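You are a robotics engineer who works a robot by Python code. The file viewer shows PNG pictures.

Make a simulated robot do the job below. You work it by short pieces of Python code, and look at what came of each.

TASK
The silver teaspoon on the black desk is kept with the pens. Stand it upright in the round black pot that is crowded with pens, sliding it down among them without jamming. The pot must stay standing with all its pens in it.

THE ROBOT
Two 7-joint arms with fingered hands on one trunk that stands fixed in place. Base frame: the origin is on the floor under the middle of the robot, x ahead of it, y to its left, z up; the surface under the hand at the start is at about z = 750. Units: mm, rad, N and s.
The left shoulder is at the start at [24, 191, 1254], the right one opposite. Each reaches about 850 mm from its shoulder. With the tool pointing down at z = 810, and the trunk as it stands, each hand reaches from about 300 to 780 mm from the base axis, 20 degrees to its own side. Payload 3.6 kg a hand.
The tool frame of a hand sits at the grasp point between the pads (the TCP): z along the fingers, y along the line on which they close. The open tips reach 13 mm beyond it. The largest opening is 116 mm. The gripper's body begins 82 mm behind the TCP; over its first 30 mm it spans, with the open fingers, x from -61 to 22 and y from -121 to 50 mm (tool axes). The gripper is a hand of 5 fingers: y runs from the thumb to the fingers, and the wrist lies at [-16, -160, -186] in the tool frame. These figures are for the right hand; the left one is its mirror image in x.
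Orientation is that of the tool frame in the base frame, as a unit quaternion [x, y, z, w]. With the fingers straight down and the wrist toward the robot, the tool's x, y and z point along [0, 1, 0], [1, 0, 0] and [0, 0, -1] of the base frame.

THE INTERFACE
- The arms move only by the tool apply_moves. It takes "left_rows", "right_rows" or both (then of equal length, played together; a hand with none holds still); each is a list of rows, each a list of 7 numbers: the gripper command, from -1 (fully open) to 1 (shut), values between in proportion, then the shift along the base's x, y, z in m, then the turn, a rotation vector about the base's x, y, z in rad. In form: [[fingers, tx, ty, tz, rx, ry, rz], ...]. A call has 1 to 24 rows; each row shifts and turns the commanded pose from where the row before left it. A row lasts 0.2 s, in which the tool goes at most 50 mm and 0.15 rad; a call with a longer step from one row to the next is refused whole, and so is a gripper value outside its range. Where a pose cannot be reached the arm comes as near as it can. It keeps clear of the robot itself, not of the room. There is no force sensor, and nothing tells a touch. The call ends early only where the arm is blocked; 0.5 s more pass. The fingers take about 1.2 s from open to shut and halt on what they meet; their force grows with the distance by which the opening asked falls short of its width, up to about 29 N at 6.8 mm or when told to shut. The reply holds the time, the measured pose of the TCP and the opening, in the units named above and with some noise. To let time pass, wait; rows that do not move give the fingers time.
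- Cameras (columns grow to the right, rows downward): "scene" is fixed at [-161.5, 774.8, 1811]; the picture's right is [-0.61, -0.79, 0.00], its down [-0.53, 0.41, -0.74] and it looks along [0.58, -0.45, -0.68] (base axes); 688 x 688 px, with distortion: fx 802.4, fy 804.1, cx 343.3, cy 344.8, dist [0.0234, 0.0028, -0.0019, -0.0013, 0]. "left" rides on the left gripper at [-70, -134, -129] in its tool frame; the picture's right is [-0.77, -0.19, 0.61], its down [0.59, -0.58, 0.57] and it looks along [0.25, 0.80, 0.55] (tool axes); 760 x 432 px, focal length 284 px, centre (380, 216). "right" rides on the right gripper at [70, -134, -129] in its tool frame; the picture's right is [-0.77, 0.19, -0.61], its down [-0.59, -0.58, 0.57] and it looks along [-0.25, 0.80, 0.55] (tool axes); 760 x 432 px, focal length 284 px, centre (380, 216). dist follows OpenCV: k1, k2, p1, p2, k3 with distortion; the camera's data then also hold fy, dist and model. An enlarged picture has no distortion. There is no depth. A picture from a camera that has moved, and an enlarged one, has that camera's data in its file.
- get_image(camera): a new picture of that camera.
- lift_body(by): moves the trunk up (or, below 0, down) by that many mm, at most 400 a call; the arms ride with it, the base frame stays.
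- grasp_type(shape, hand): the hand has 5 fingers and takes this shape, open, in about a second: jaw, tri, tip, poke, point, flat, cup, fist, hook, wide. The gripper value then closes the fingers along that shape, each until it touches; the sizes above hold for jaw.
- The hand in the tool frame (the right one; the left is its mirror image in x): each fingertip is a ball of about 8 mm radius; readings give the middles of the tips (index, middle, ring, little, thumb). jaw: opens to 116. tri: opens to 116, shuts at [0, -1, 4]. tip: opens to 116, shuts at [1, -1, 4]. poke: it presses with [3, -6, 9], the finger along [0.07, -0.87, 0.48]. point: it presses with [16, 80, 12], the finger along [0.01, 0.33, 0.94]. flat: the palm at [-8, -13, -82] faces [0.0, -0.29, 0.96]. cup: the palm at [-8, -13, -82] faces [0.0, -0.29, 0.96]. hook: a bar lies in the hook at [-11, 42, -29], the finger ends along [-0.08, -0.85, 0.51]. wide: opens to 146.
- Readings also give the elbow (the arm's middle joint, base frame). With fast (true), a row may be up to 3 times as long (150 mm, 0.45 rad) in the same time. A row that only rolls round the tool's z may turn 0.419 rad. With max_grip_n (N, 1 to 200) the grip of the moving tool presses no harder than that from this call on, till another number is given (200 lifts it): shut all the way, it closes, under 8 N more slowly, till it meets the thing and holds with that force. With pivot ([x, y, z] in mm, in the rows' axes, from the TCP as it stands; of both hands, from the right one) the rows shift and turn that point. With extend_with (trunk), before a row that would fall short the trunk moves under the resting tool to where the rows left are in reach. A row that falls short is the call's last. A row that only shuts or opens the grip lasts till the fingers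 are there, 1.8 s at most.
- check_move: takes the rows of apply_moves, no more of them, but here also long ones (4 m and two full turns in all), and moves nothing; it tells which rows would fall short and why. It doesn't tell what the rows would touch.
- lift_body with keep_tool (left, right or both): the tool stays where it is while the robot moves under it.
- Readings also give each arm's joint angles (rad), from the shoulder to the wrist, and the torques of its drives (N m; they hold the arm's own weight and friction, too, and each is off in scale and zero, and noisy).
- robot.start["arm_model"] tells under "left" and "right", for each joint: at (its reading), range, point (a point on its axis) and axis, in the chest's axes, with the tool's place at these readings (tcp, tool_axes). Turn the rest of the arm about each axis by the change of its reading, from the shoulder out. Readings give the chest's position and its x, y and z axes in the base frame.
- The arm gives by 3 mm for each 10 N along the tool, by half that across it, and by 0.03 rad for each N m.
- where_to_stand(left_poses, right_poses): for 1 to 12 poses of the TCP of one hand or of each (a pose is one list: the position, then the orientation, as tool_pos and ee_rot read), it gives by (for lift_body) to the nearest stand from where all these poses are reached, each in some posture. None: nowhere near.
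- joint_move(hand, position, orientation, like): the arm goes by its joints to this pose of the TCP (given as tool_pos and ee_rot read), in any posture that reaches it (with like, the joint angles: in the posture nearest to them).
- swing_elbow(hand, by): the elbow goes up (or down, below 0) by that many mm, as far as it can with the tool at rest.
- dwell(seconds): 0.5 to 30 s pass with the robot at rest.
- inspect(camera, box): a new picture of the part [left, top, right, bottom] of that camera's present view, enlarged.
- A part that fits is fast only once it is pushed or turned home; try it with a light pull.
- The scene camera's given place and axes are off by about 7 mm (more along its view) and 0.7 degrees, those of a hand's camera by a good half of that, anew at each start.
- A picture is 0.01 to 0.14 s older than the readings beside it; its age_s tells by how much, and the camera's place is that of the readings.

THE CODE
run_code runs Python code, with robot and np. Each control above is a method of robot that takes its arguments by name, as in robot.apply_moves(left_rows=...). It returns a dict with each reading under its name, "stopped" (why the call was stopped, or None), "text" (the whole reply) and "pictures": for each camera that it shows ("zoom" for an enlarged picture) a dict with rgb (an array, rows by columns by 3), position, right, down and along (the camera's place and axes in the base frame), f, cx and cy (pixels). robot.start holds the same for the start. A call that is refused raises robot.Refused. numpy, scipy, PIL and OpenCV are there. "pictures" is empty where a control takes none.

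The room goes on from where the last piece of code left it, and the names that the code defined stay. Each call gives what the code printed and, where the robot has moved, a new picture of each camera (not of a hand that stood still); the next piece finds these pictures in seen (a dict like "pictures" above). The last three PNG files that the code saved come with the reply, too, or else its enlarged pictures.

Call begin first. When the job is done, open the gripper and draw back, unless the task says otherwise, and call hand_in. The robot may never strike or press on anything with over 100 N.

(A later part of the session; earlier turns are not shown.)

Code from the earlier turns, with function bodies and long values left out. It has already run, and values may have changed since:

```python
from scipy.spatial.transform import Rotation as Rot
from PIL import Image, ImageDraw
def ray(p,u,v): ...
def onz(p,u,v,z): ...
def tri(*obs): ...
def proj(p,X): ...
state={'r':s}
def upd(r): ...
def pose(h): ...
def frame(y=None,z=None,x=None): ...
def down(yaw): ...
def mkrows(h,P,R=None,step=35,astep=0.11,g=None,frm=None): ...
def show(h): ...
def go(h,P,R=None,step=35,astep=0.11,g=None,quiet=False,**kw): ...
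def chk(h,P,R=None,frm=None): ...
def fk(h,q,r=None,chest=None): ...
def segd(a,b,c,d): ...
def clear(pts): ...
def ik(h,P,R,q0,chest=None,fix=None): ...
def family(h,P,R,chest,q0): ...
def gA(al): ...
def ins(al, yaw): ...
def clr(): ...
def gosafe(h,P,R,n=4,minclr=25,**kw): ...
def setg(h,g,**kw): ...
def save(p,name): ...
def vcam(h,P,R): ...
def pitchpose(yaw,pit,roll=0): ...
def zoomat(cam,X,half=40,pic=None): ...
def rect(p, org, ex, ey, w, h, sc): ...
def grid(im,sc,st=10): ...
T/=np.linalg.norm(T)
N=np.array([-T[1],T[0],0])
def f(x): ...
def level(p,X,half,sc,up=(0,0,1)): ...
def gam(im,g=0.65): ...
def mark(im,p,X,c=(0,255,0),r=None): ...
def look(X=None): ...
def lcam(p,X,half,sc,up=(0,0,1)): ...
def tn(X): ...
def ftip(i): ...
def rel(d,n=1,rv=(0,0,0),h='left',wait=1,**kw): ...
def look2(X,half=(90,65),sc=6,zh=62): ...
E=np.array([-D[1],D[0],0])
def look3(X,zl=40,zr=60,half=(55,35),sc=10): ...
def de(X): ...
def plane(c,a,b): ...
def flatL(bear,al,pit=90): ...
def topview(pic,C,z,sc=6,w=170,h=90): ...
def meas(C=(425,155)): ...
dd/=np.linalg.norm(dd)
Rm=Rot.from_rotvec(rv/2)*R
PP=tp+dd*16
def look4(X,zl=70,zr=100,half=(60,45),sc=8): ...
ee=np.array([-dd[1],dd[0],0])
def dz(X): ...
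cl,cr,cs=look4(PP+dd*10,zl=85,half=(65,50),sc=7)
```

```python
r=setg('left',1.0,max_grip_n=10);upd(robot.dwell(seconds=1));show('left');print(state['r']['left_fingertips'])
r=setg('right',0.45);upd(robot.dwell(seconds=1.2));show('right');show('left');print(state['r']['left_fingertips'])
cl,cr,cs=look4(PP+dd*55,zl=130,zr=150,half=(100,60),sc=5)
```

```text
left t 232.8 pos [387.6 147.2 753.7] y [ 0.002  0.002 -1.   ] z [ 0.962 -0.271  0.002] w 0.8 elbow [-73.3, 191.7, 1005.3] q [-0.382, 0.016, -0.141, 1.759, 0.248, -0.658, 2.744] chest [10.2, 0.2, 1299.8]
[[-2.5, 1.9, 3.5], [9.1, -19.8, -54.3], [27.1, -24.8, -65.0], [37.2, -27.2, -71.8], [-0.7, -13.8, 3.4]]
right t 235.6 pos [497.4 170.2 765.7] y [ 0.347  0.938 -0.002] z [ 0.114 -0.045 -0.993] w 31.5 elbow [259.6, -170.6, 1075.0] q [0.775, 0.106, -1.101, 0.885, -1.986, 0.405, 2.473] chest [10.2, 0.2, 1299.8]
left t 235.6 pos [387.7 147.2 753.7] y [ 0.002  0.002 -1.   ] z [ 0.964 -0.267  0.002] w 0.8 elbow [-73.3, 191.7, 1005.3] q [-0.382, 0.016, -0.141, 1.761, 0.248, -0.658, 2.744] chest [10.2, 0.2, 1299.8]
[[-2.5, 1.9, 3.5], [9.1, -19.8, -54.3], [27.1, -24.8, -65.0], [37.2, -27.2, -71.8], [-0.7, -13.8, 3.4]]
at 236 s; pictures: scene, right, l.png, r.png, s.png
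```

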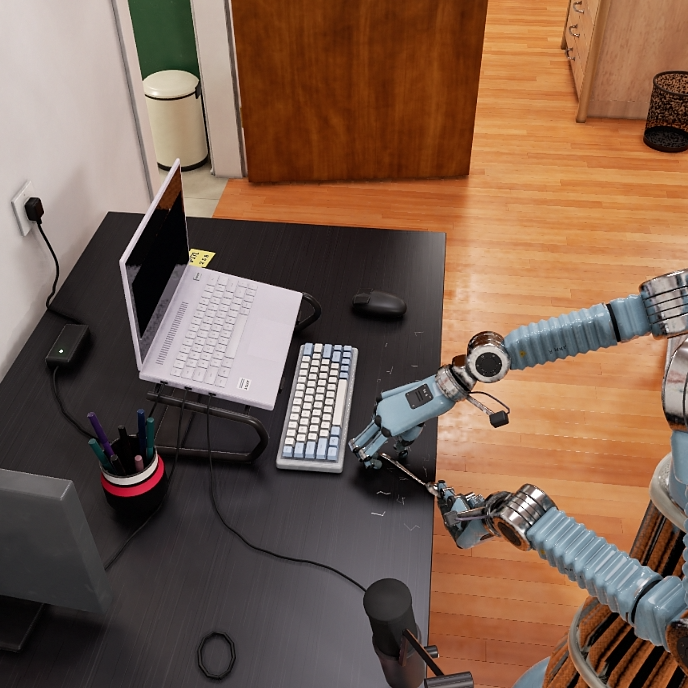

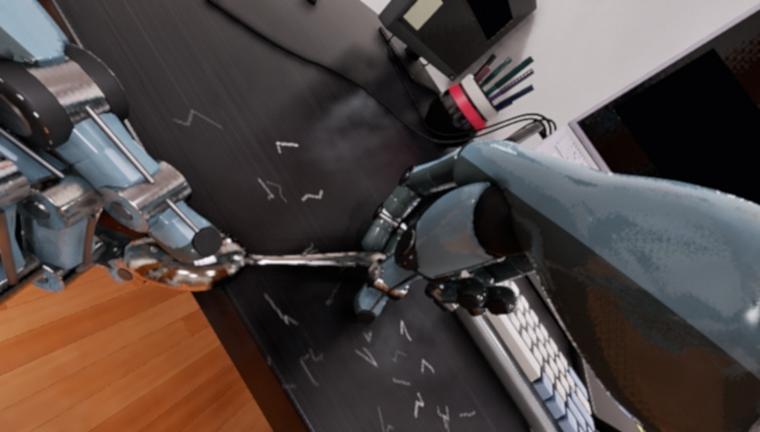

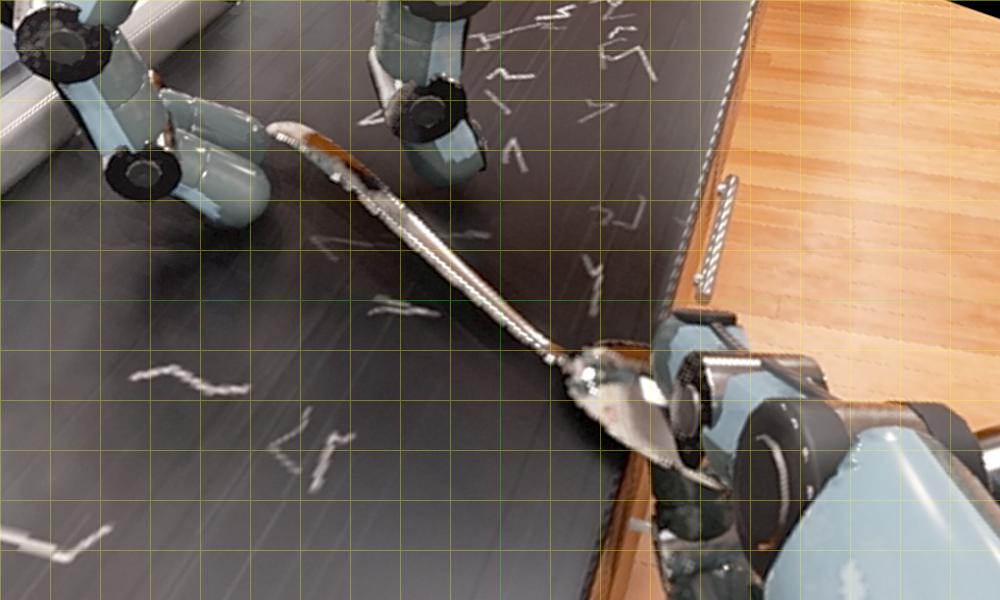

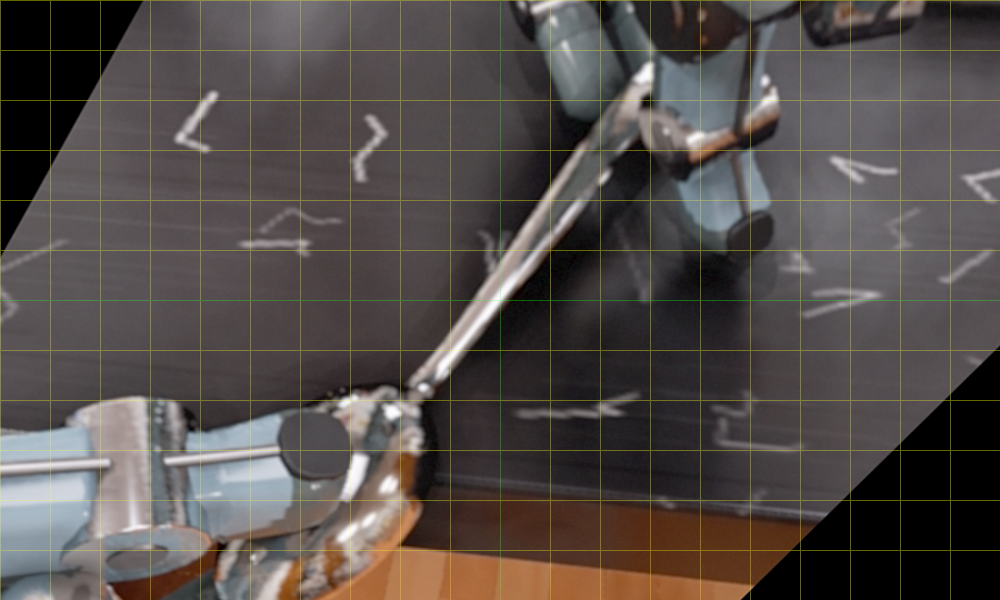

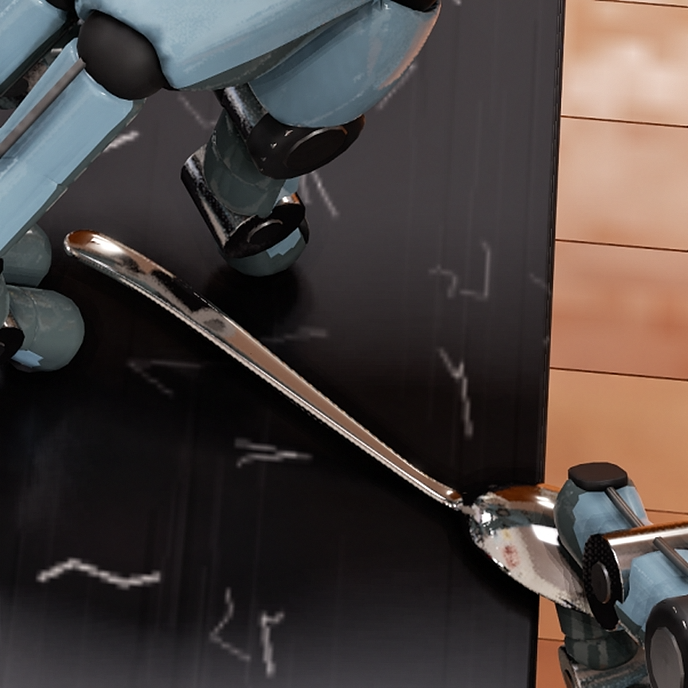

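```python
rel(dd*4+E*2+[0,0,40],n=8,h='right',wait=0)
rel([25,-60,15],n=6,h='right',wait=1)
rel([0,0,8],n=8,wait=3);print(state['r']['left_fingertips'])
cl,cr,cs=look4(PP+dd*55,zl=130,zr=130,half=(100,60),sc=5)
```

```text
right t 237.6 pos [503.  174.5 806.7] y [ 0.347  0.938 -0.002] z [ 0.114 -0.045 -0.993] w 31.5 elbow [264.2, -184.0, 1083.6] q [0.792, 0.159, -1.061, 1.052, -2.152, 0.513, 2.669] chest [10.1, 0.3, 1299.8]
right t 239.5 pos [526.2 114.2 822.6] y [ 0.347  0.938 -0.002] z [ 0.114 -0.045 -0.993] w 31.5 elbow [272.3, -234.7, 1095.3] q [0.803, 0.318, -1.051, 1.136, -1.967, 0.534, 2.539] chest [10.1, 0.2, 1300.1]
left t 241.8 pos [386.  145.9 761.1] y [-0.002 -0.005 -1.   ] z [ 0.962 -0.272 -0.   ] w 5.1 elbow [-75.0, 189.9, 1005.7] q [-0.389, 0.014, -0.138, 1.792, 0.253, -0.689, 2.745] chest [10.1, 0.2, 1300.1]
[[-2.5, 1.9, 3.5], [8.4, -19.8, -56.3], [27.1, -24.8, -65.0], [37.2, -27.2, -71.8], [-0.9, -14.0, 3.8]]
at 242 s; pictures: scene, right, left, l.png, r.png, s.png
```

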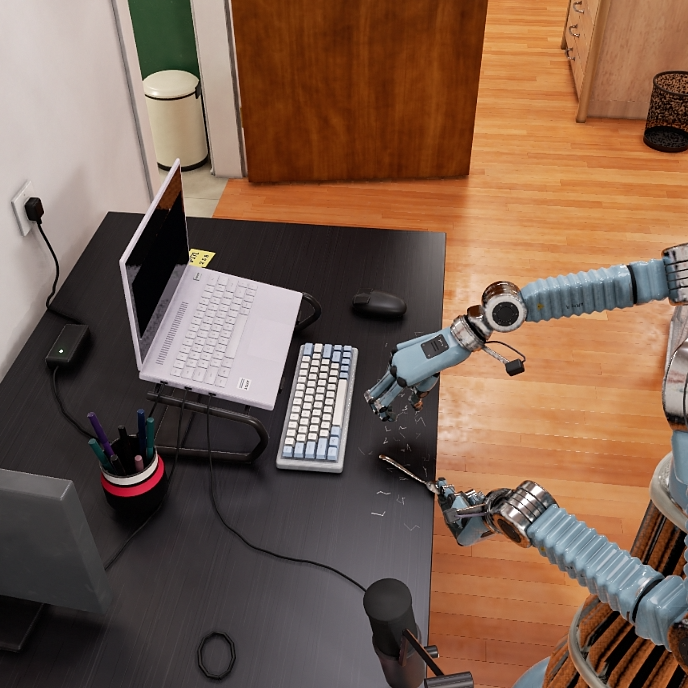

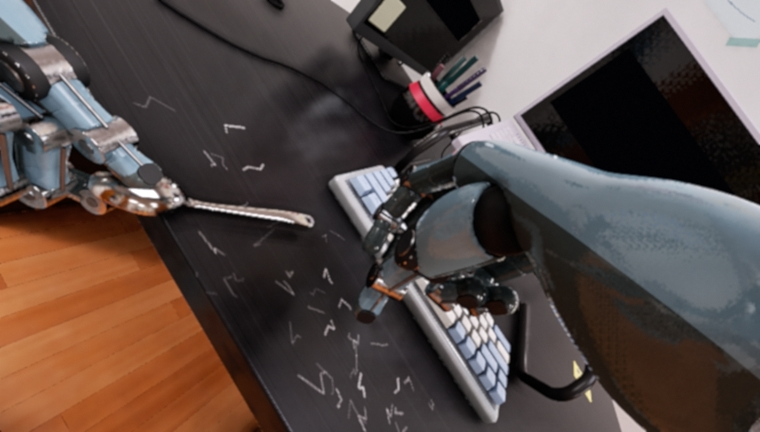

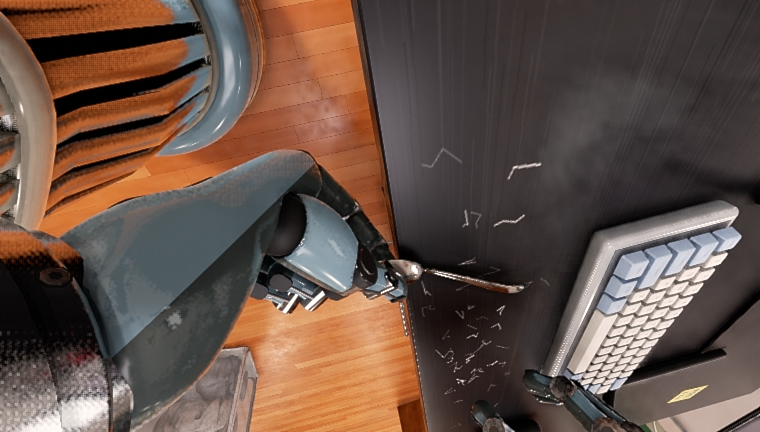

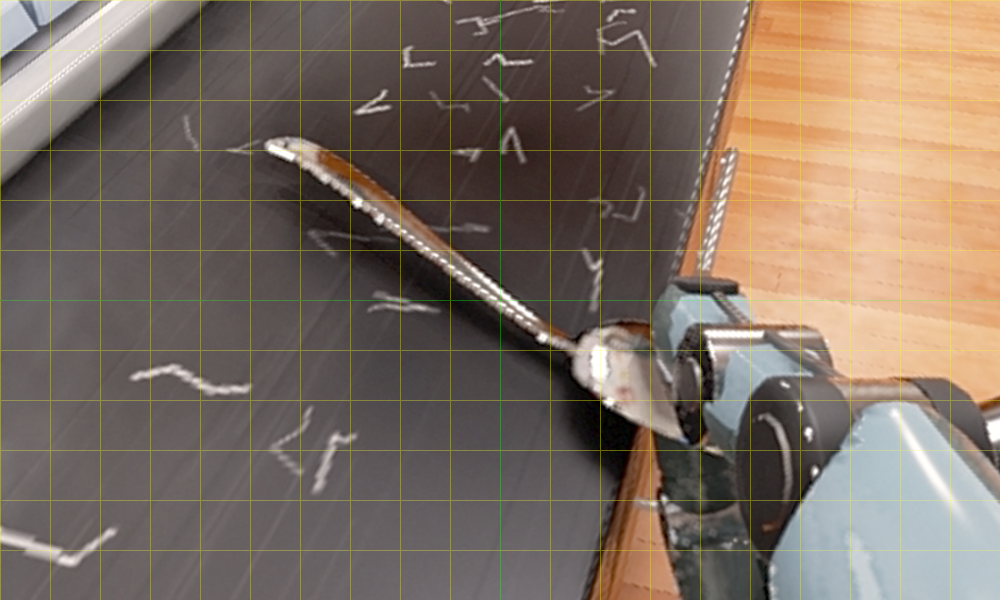

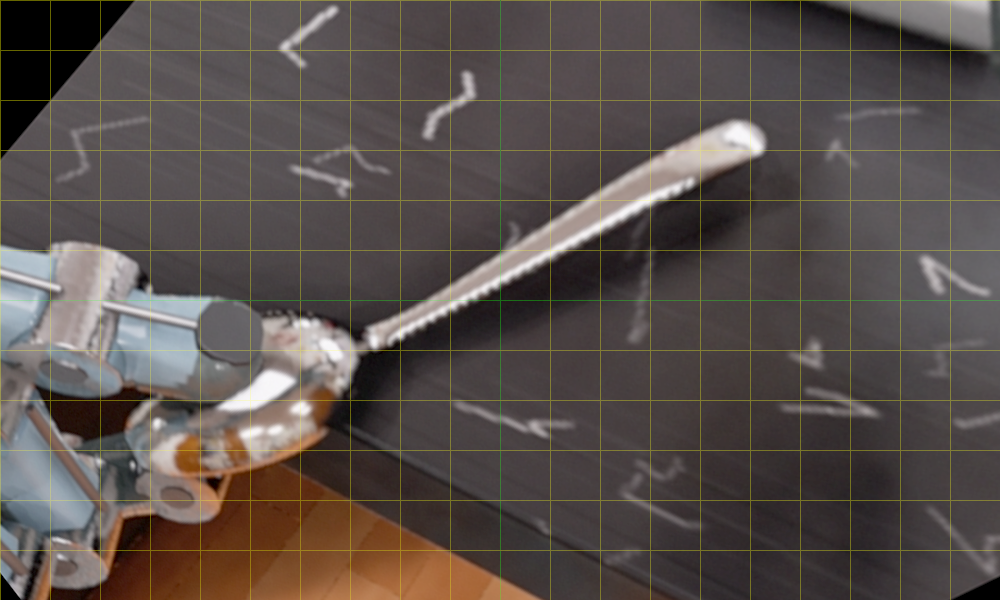

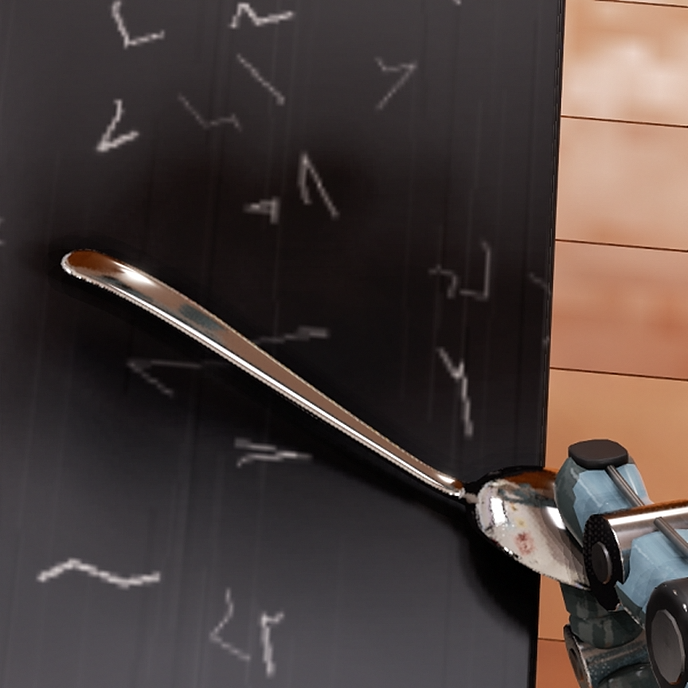

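```python
print(tri((cl,266,147),(cr,762,135)),tri((cl,575,352),(cr,365,343)))
rel(N*1+[0,0,12],n=10,wait=3);print(state['r']['left_fingertips'])
cl,cr,cs=look4(PP+dd*55+[0,0,10],zl=130,zr=130,half=(100,60),sc=5)
```

```text
(array([506.568, 183.39 , 762.471]), [1.0, 1.0]) (array([413.889, 157.188, 757.788]), [2.3, 2.3])
left t 244.5 pos [387.5 148.2 771.8] y [-0.002 -0.005 -1.   ] z [ 0.962 -0.272 -0.   ] w 5.1 elbow [-74.5, 190.2, 1004.1] q [-0.396, 0.012, -0.133, 1.836, 0.25, -0.73, 2.747] chest [10.2, 0.1, 1300.1]
[[-2.5, 1.9, 3.5], [8.4, -19.8, -56.3], [27.1, -24.8, -65.0], [37.2, -27.2, -71.8], [-0.9, -14.0, 3.8]]
at 245 s; pictures: scene, left, l.png, r.png, s.png
```

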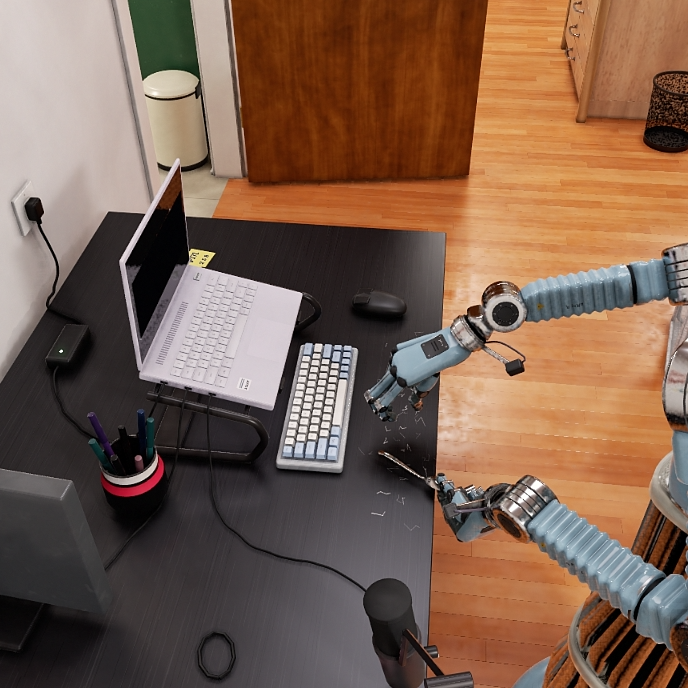

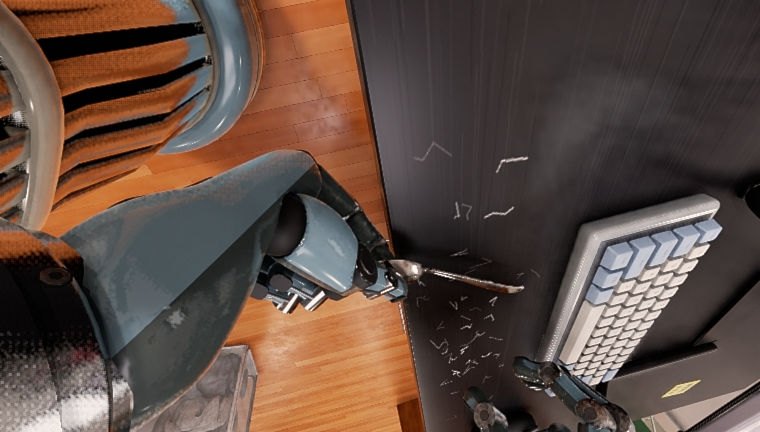

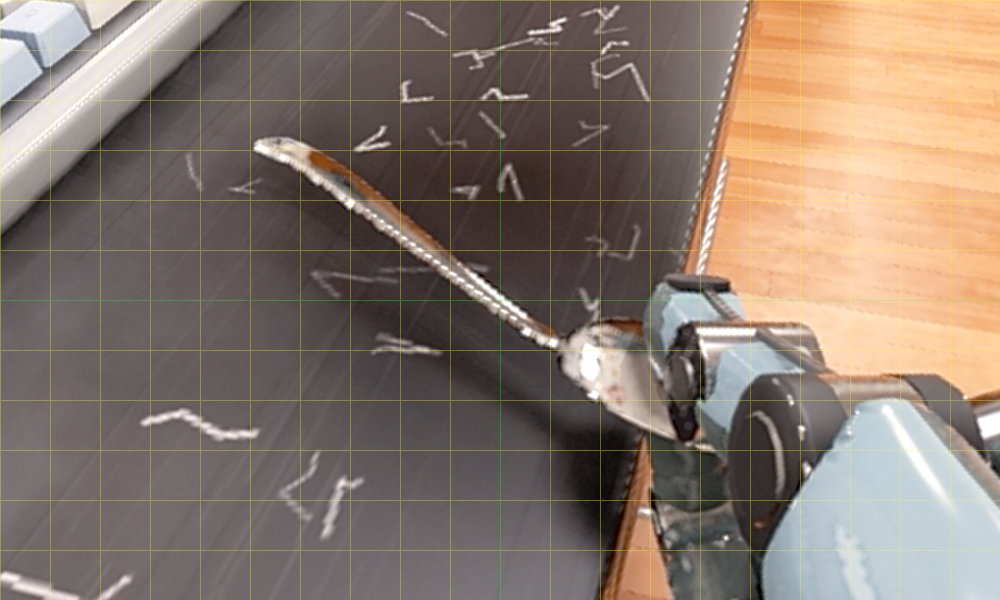

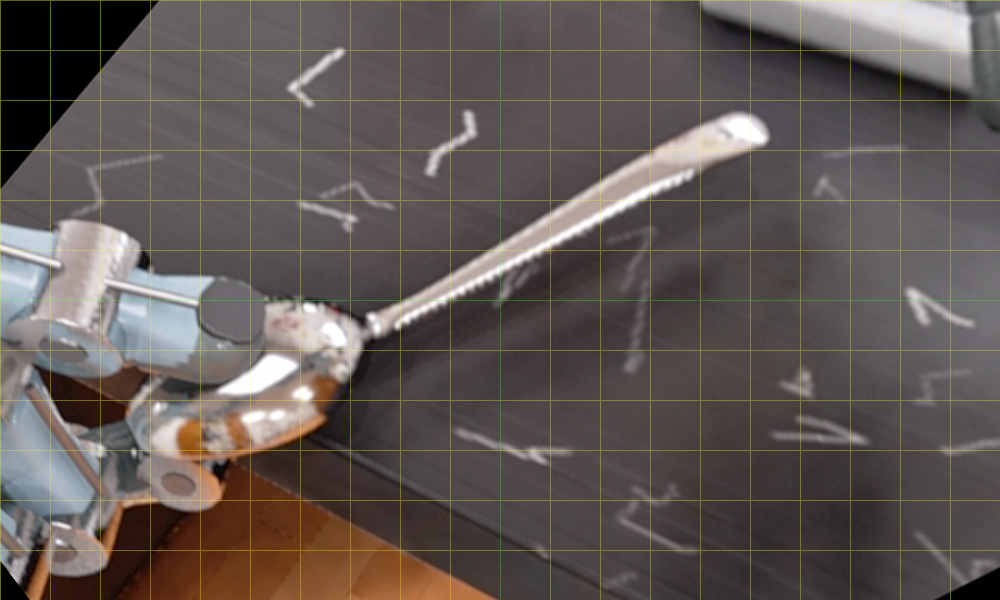

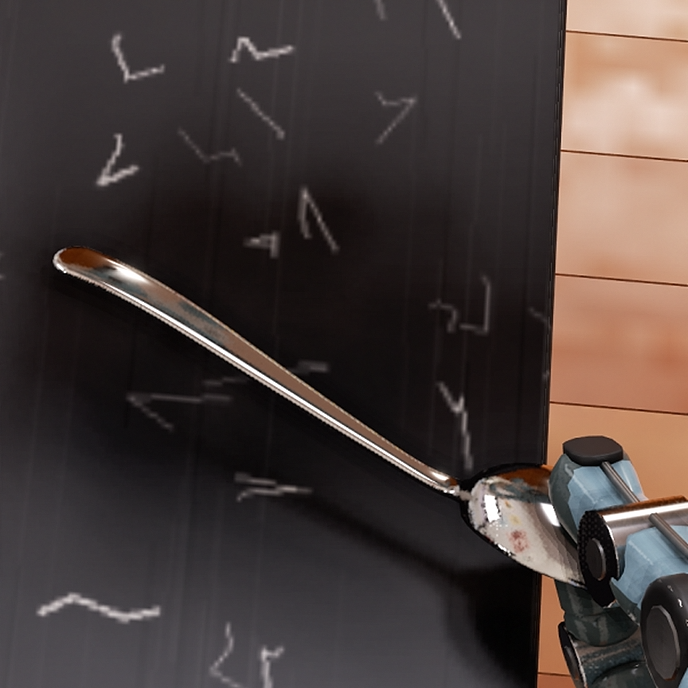

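```python
Lref=robot.get_image(camera='left')['pictures']['left']
rel([0,0,12],n=1,wait=0);rel([0,0,-10],n=1,wait=0);rel(T*10,n=1,wait=0);rel(-T*10,n=1,wait=3)
print(state['r']['left_fingertips'])
if state['r']['left_width']<8:
    L2=robot.get_image(camera='left')['pictures']['left']
    Image.fromarray(np.hstack([np.asarray(Lref['rgb'])[220:340,350:560],np.asarray(L2['rgb'])[220:340,350:560]])).resize((1260,360),Image.BICUBIC).save('cmp.png')
```

```text
left t 245.2 pos [388.2 147.1 785.3] y [-0.004 -0.005 -1.   ] z [ 0.963 -0.27  -0.002] w 5.1 elbow [-76.8, 187.6, 1006.6] q [-0.403, 0.014, -0.138, 1.881, 0.237, -0.766, 2.766] chest [9.7, 0.9, 1301.8]
left t 245.9 pos [387.8 147.9 775. ] y [-0.001 -0.004 -1.   ] z [ 0.962 -0.273  0.001] w 4.6 elbow [-76.9, 190.0, 1006.7] q [-0.396, 0.017, -0.136, 1.841, 0.248, -0.731, 2.756] chest [9.6, 1.0, 1301.8]
left t 246.5 pos [397.1 141.4 775.4] y [-0.    -0.002 -1.   ] z [ 0.963 -0.269  0.   ] w 4.6 elbow [-68.4, 183.5, 1000.0] q [-0.374, -0.009, -0.134, 1.826, 0.222, -0.74, 2.759] chest [9.6, 1.1, 1301.8]
left t 247.3 pos [389.3 147.1 774.7] y [-0.002 -0.005 -1.   ] z [ 0.962 -0.272 -0.   ] w 4.6 elbow [-75.7, 188.1, 1004.9] q [-0.393, 0.01, -0.133, 1.838, 0.246, -0.735, 2.751] chest [9.6, 1.2, 1301.8]
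[[-2.6, 3.3, 4.9], [8.4, -19.8, -56.3], [27.1, -24.8, -65.0], [37.2, -27.2, -71.8], [-0.4, -12.6, 3.8]]
at 247 s; pictures: scene, cmp.png
```

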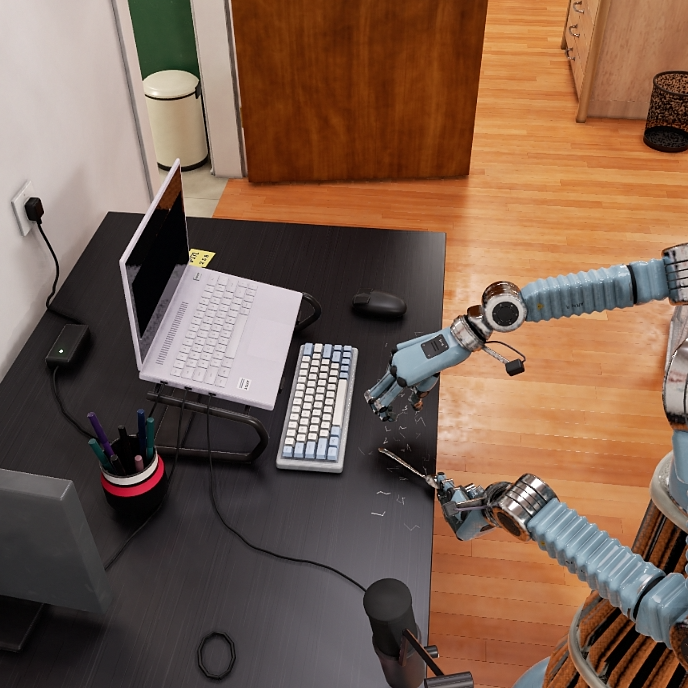

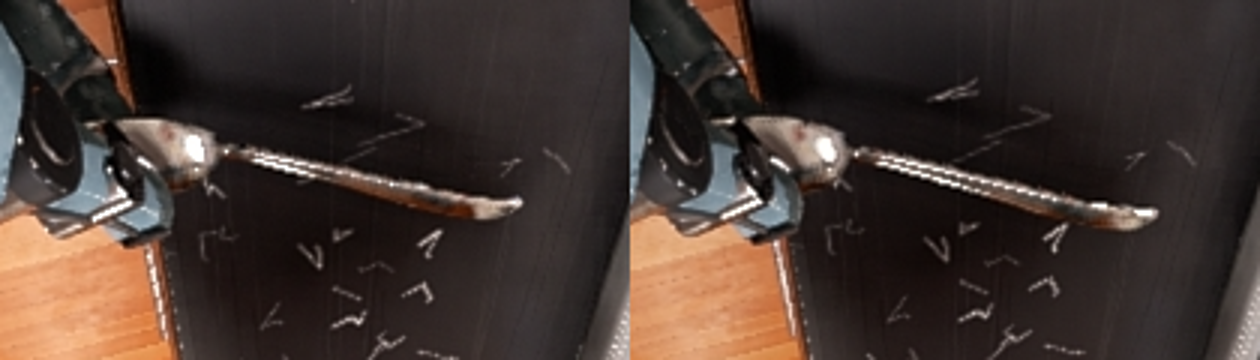

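```python
go('right',[470,0,900],pitchpose(72,28),step=25,astep=0.07)
rel(N*6+[0,0,58],n=14,wait=0)
rel([35,85,10],n=14,wait=2);print(state['r']['left_fingertips'],clr())
L2=robot.get_image(camera='left')['pictures']['left']
def cmp():
    L2=robot.get_image(camera='left')['pictures']['left']
    Image.fromarray(np.hstack([np.asarray(Lref['rgb'])[220:340,350:560],np.asarray(L2['rgb'])[220:340,350:560]])).resize((1260,360),Image.BICUBIC).save('cmp.png')
cmp()
```

```text
right t 249.4 pos [471.4  -0.9 900.1] y [0.267 0.838 0.475] z [ 0.147  0.452 -0.88 ] w 31.5 elbow [160.4, -340.3, 1054.7] q [0.361, 0.576, -0.578, 1.422, -1.087, 0.761, 1.597] chest [9.8, 1.0, 1301.8]
left t 252.6 pos [394.2 150.4 831.6] y [-0.004 -0.005 -1.   ] z [ 0.963 -0.27  -0.002] w 5.6 elbow [-81.2, 186.9, 1003.8] q [-0.407, 0.014, -0.131, 2.049, 0.213, -0.927, 2.806] chest [9.7, 1.0, 1301.4]
left t 255.8 pos [428.7 236.2 842.2] y [-0.003 -0.006 -1.   ] z [ 0.962 -0.273 -0.001] w 0.7 elbow [-43.8, 255.0, 1002.2] q [-0.283, 0.202, 0.038, 1.976, 0.473, -0.979, 2.765] chest [9.6, 0.9, 1301.3]
[[-2.6, 3.3, 4.9], [8.4, -19.8, -56.3], [27.1, -24.8, -65.0], [37.2, -27.2, -71.8], [-1.9, -12.5, 2.7]] 90
at 256 s; pictures: scene, right, left, cmp.png
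```

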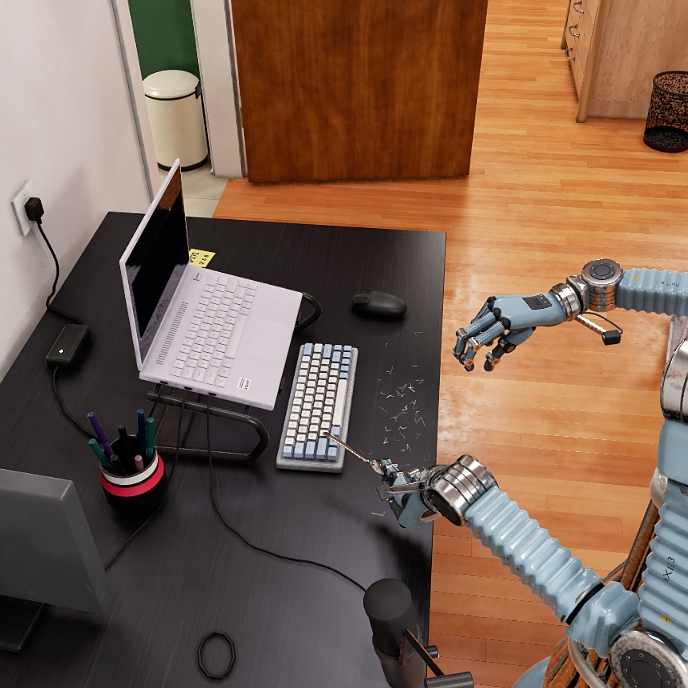

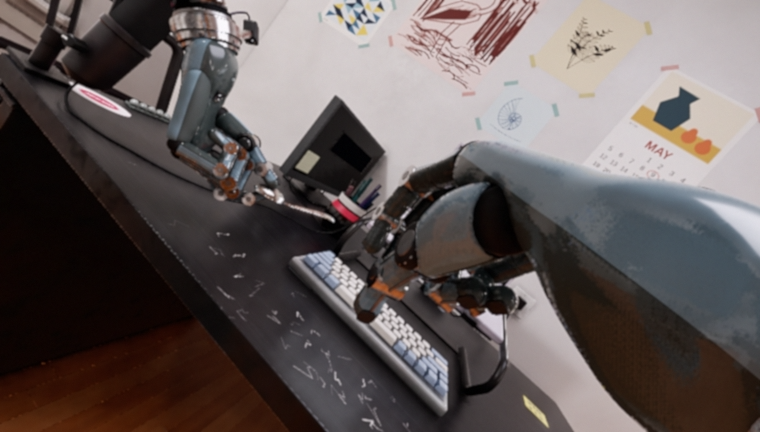

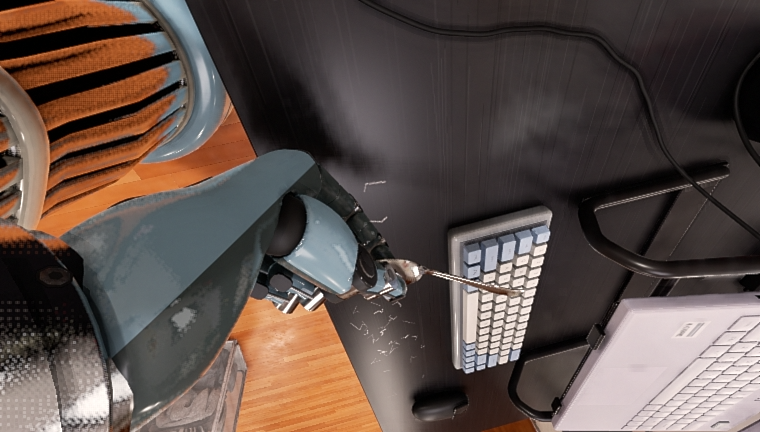

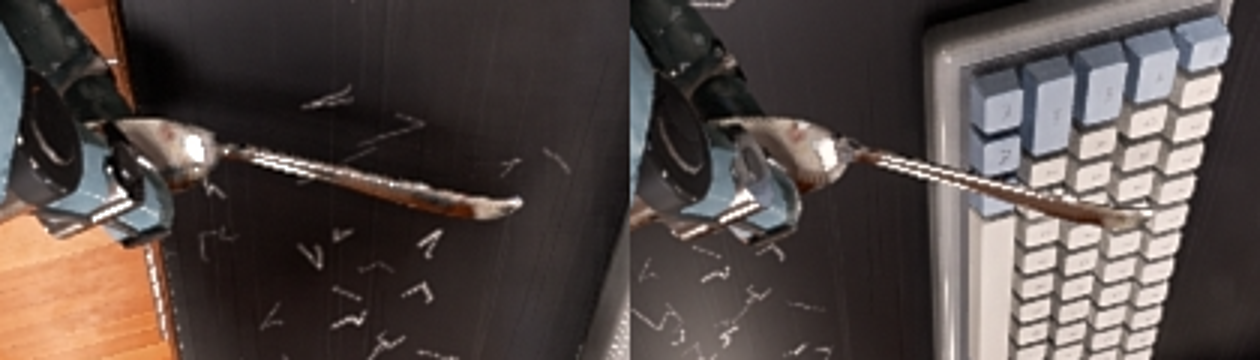

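```python
r=upd(robot.lift_body(by=50));print(r['stopped']);show('left');print(clr())
gosafe('left',[460,265,910],Rm,n=4,step=15,astep=0.06,minclr=50);print(state['r']['left_fingertips'])
cmp()
```

```text
None
left t 257.0 pos [427.6 236.3 890.8] y [-0.003 -0.004 -1.   ] z [ 0.962 -0.273 -0.001] w 0.7 elbow [-44.1, 258.1, 1053.1] q [-0.284, 0.209, 0.033, 1.965, 0.473, -0.981, 2.773] chest [5.5, -0.4, 1350.2]
111
1 [436.1 243.7 897.8] elbow [-32.3, 273.4, 1053.6] clr 113
2 [445.2 249.9 900.3] elbow [-21.7, 305.5, 1062.2] clr 100
3 [450.9 259.  904.9] elbow [-11.6, 337.7, 1074.6] clr 77
4 [461.1 264.1 910.3] elbow [3.2, 363.2, 1086.5] clr 56
left t 264.4 pos [461.1 264.1 910.3] y [ 0.498  0.753 -0.43 ] z [ 0.498 -0.654 -0.57 ] w 0.6 elbow [3.2, 363.2, 1086.5] q [-0.14, 0.606, -0.271, 1.962, 0.045, -0.955, 2.093] chest [5.5, -0.3, 1350.2]
[[-2.6, 3.3, 4.9], [8.4, -19.8, -56.3], [27.1, -24.8, -65.0], [37.2, -27.2, -71.8], [-1.9, -12.5, 2.7]]
at 264 s; pictures: scene, right, left, cmp.png
```

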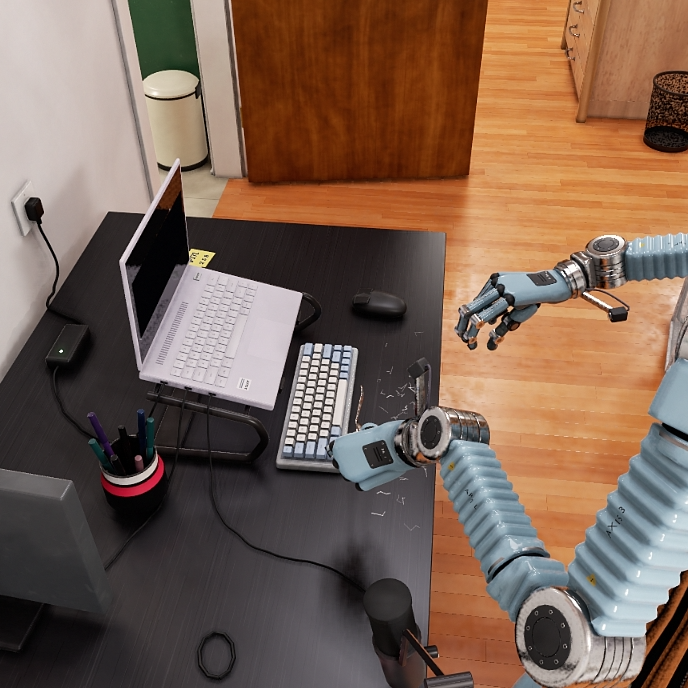

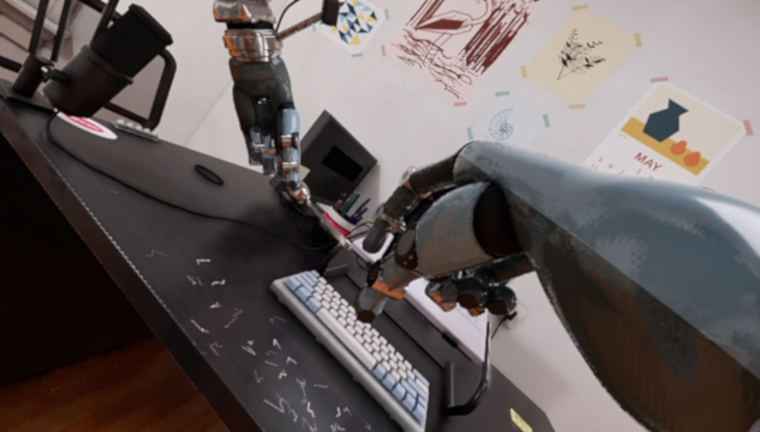

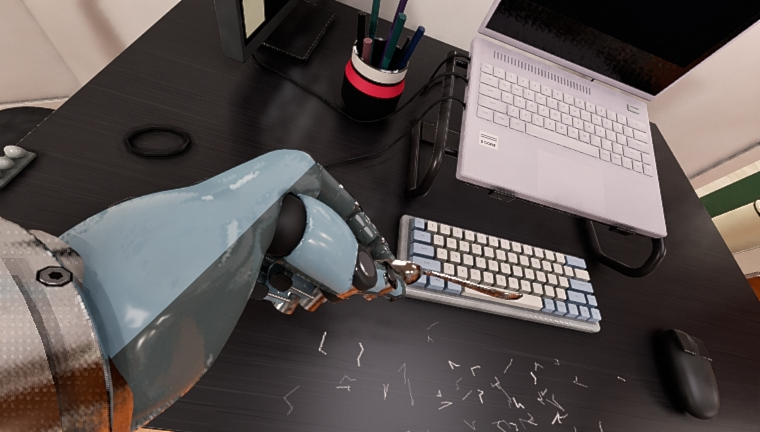

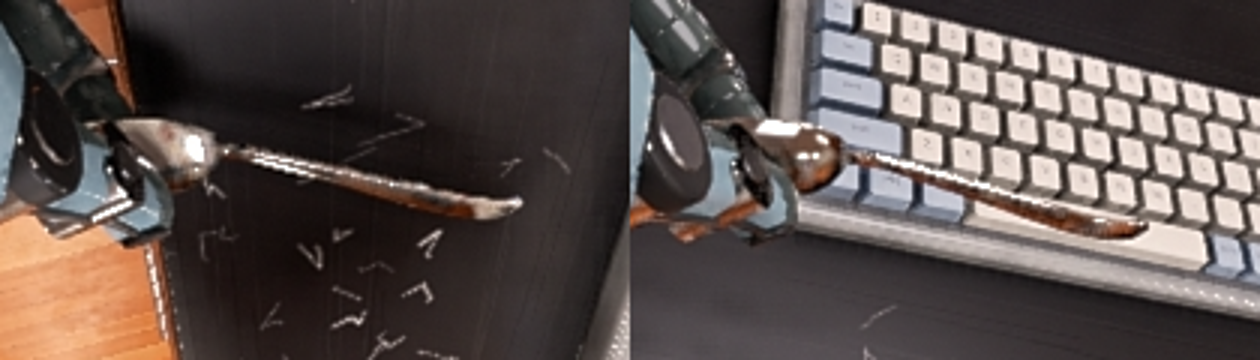

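```python
r=upd(robot.swing_elbow(hand='left',by=-35));print(state['r']['left_elbow'],clr())
gosafe('left',[500,310,950],down(10),n=4,step=15,astep=0.06,minclr=50);print(state['r']['left_fingertips'])
cmp()
```

```text
[-10.8, 303.1, 1059.5] 98
1 [470.2 276.7 918.5] elbow [10.9, 349.2, 1080.1] clr 64
2 [480.1 285.9 932.8] elbow [34.5, 384.2, 1101.8] clr 30
halt
left t 268.6 pos [480.1 285.9 932.8] y [ 0.802  0.583 -0.131] z [ 0.178 -0.443 -0.879] w 5.3 elbow [34.5, 384.2, 1101.8] q [-0.042, 0.682, -0.234, 1.955, 0.147, -1.012, 1.398] chest [5.4, -0.3, 1350.7]
[[-2.6, 3.3, 4.9], [8.4, -19.8, -56.3], [27.1, -24.8, -65.0], [37.2, -27.2, -71.8], [-0.5, -12.7, 4.5]]
at 269 s; pictures: scene, left, cmp.png
```

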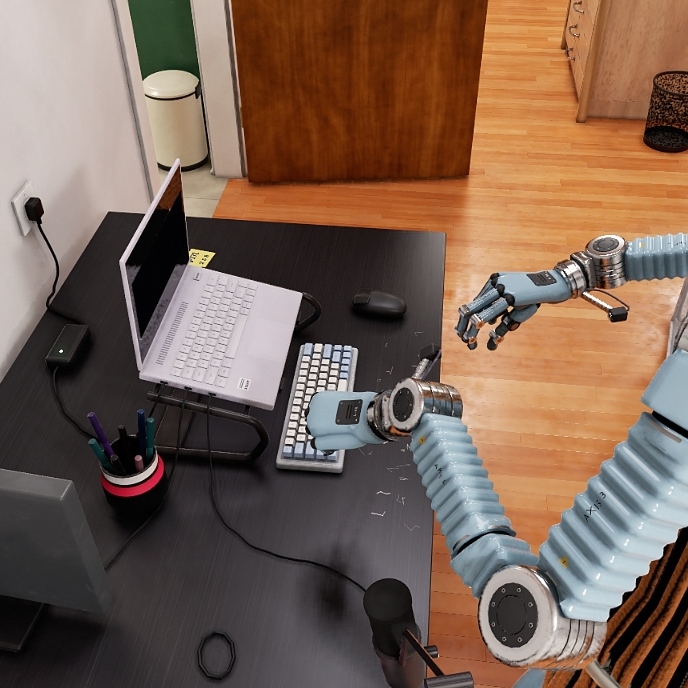

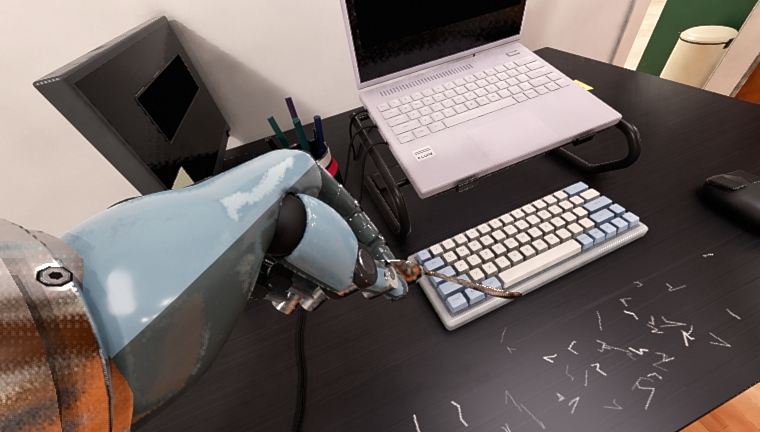

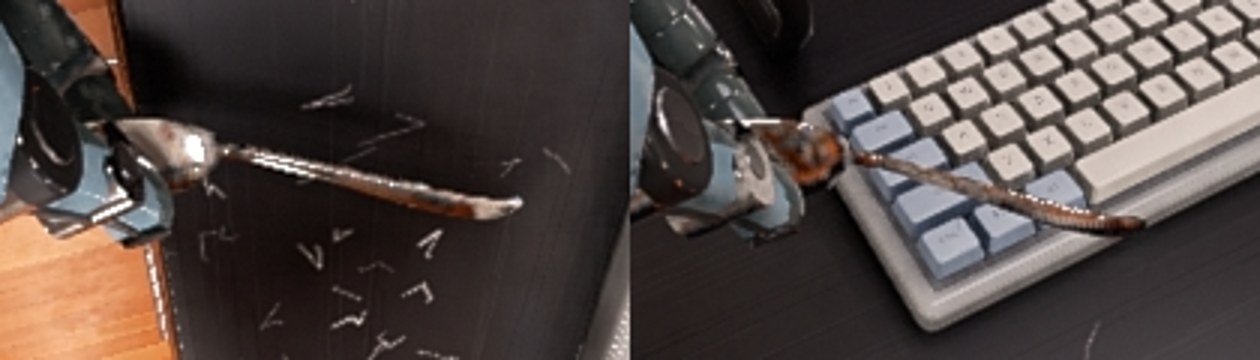

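```python
def tuck(target=85):
    q=np.array(state['r']['left_joint angles']);p,R=pose('left');p0,R0_,pts0=fk('left',q)
    c0=clear(pts0)
    if c0>=target-20: return
    best=None
    for sgn in (1,-1):
        qq=q.copy();cmin=c0
        for k in range(1,14):
            qq,e,pts=ik('left',p0,R0_,qq,None,(2,q[2]+sgn*0.06*k))
            c=clear(pts);cmin=min(cmin,c)
            if e>2 or cmin<min(c0-4,45): break
            dzv=pts[3][2]-pts0[3][2]
            if c>=target and abs(dzv)>8:
                if best is None or k<best[0]: best=(k,dzv,c)
                break
    if best:
        r=upd(robot.swing_elbow(hand='left',by=float(best[1])));print('  swing',round(best[1]),state['r']['left_elbow'],clr())
    else: print('  no swing found',round(c0))
def carry(P,R,n=4,step=15,astep=0.06):
    p0,r0=pose('left');P=np.array(P,float);rv=(R*r0.inv()).as_rotvec()
    for i in range(1,n+1):
        tuck()
        if clr()<28: print('halt');break
        r=go('left',p0+(P-p0)*i/n,Rot.from_rotvec(rv*i/n)*r0,quiet=True,step=step,astep=astep)
        ft=np.array(state['r']['left_fingertips'])
        print(i,pose('left')[0],'elbow',state['r']['left_elbow'],'clr',clr(),'tips',np.linalg.norm(ft[0]-ft[4]).round(1))
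        if r['stopped']: break
    show('left')
carry([540,330,990],ins(80,10),n=6)
cmp()
```

```text
swing -43 [23.3, 313.3, 1060.7] 83
1 [489.7 294.7 940.6] elbow [42.2, 328.5, 1070.8] clr 73 tips 16.1
2 [500.6 299.7 952.7] elbow [58.6, 342.7, 1077.4] clr 64 tips 16.1
  swing -19 [55.6, 306.6, 1060.5] 88
3 [510.1 307.5 961.5] elbow [73.4, 322.0, 1067.9] clr 80 tips 16.1
4 [518.4 315.6 970.8] elbow [86.2, 335.9, 1080.3] clr 69 tips 16.1
5 [530.  322.2 979.4] elbow [104.1, 345.7, 1085.3] clr 59 tips 16.7
  swing -19 [103.8, 305.1, 1067.2] 92
6 [540.4 331.3 990.2] elbow [114.7, 322.8, 1079.6] clr 80 tips 16.7
left t 277.1 pos [540.4 331.3 990.2] y [0.985 0.172 0.004] z [-0.026  0.17  -0.985] w 0.6 elbow [114.7, 322.8, 1079.6] q [0.201, 0.442, 0.016, 1.85, 0.087, -1.239, 0.251] chest [4.9, -0.1, 1351.6]
at 277 s; pictures: scene, left, cmp.png
```

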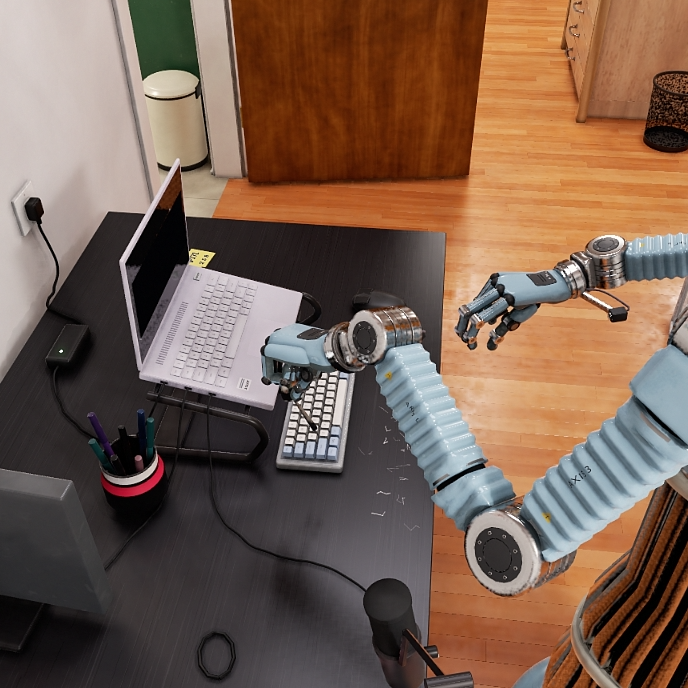

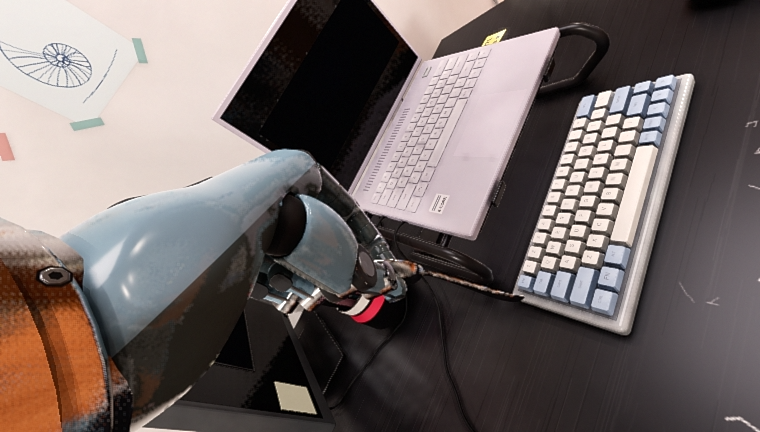

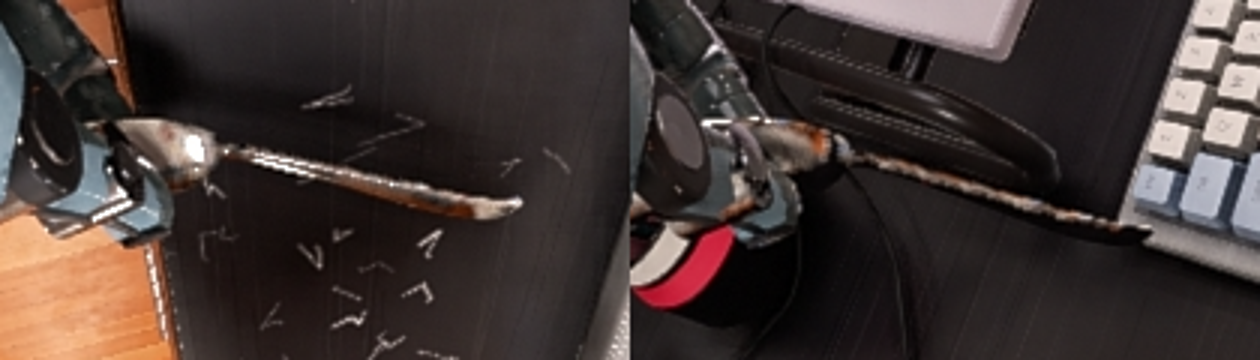

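```python
carry([595,465,1015],ins(58,0),n=6)
upd(robot.dwell(seconds=0.7))
def look5(X,half=(70,95),sc=4.5,zl=130,zr=50,zs=62):
    a=zoomat('left',X,zl);b=zoomat('right',X,zr);c=zoomat('scene',X,zs)
    ims=[gam(level(k,X,half,sc),0.6) for k in (a,b,c)]
    Image.fromarray(np.hstack(ims)).save('three.png')
    return [lcam(k,X,half,sc) for k in (a,b,c)]
p,R=pose('left')
cl,cr,cs=look5(p+[0,0,-60],half=(55,85),sc=4.5)
```

```text
1 [550.3 352.6 993. ] elbow [122.3, 334.4, 1087.1] clr 72 tips 16.7
2 [558.9 375.9 998.8] elbow [123.5, 344.8, 1097.4] clr 64 tips 16.7
  swing -17 [126.5, 322.6, 1083.1] 83
3 [ 566.4  399.8 1004.7] elbow [135.2, 335.2, 1093.8] clr 74 tips 16.7
4 [ 576.   419.9 1005. ] elbow [139.8, 344.0, 1098.6] clr 70 tips 16.7
5 [ 587.5  442.8 1010.1] elbow [145.3, 357.7, 1110.5] clr 67 tips 16.7
6 [ 595.1  464.6 1015.1] elbow [155.1, 363.1, 1119.9] clr 68 tips 16.7
left t 282.3 pos [ 595.1  464.6 1015.1] y [ 1.     0.003 -0.004] z [-0.004  0.529 -0.849] w 5.1 elbow [155.1, 363.1, 1119.9] q [0.339, 0.609, 0.073, 1.515, 0.15, -1.005, -0.178] chest [5.3, 0.2, 1351.0]
at 283 s; pictures: scene, left, three.png
```

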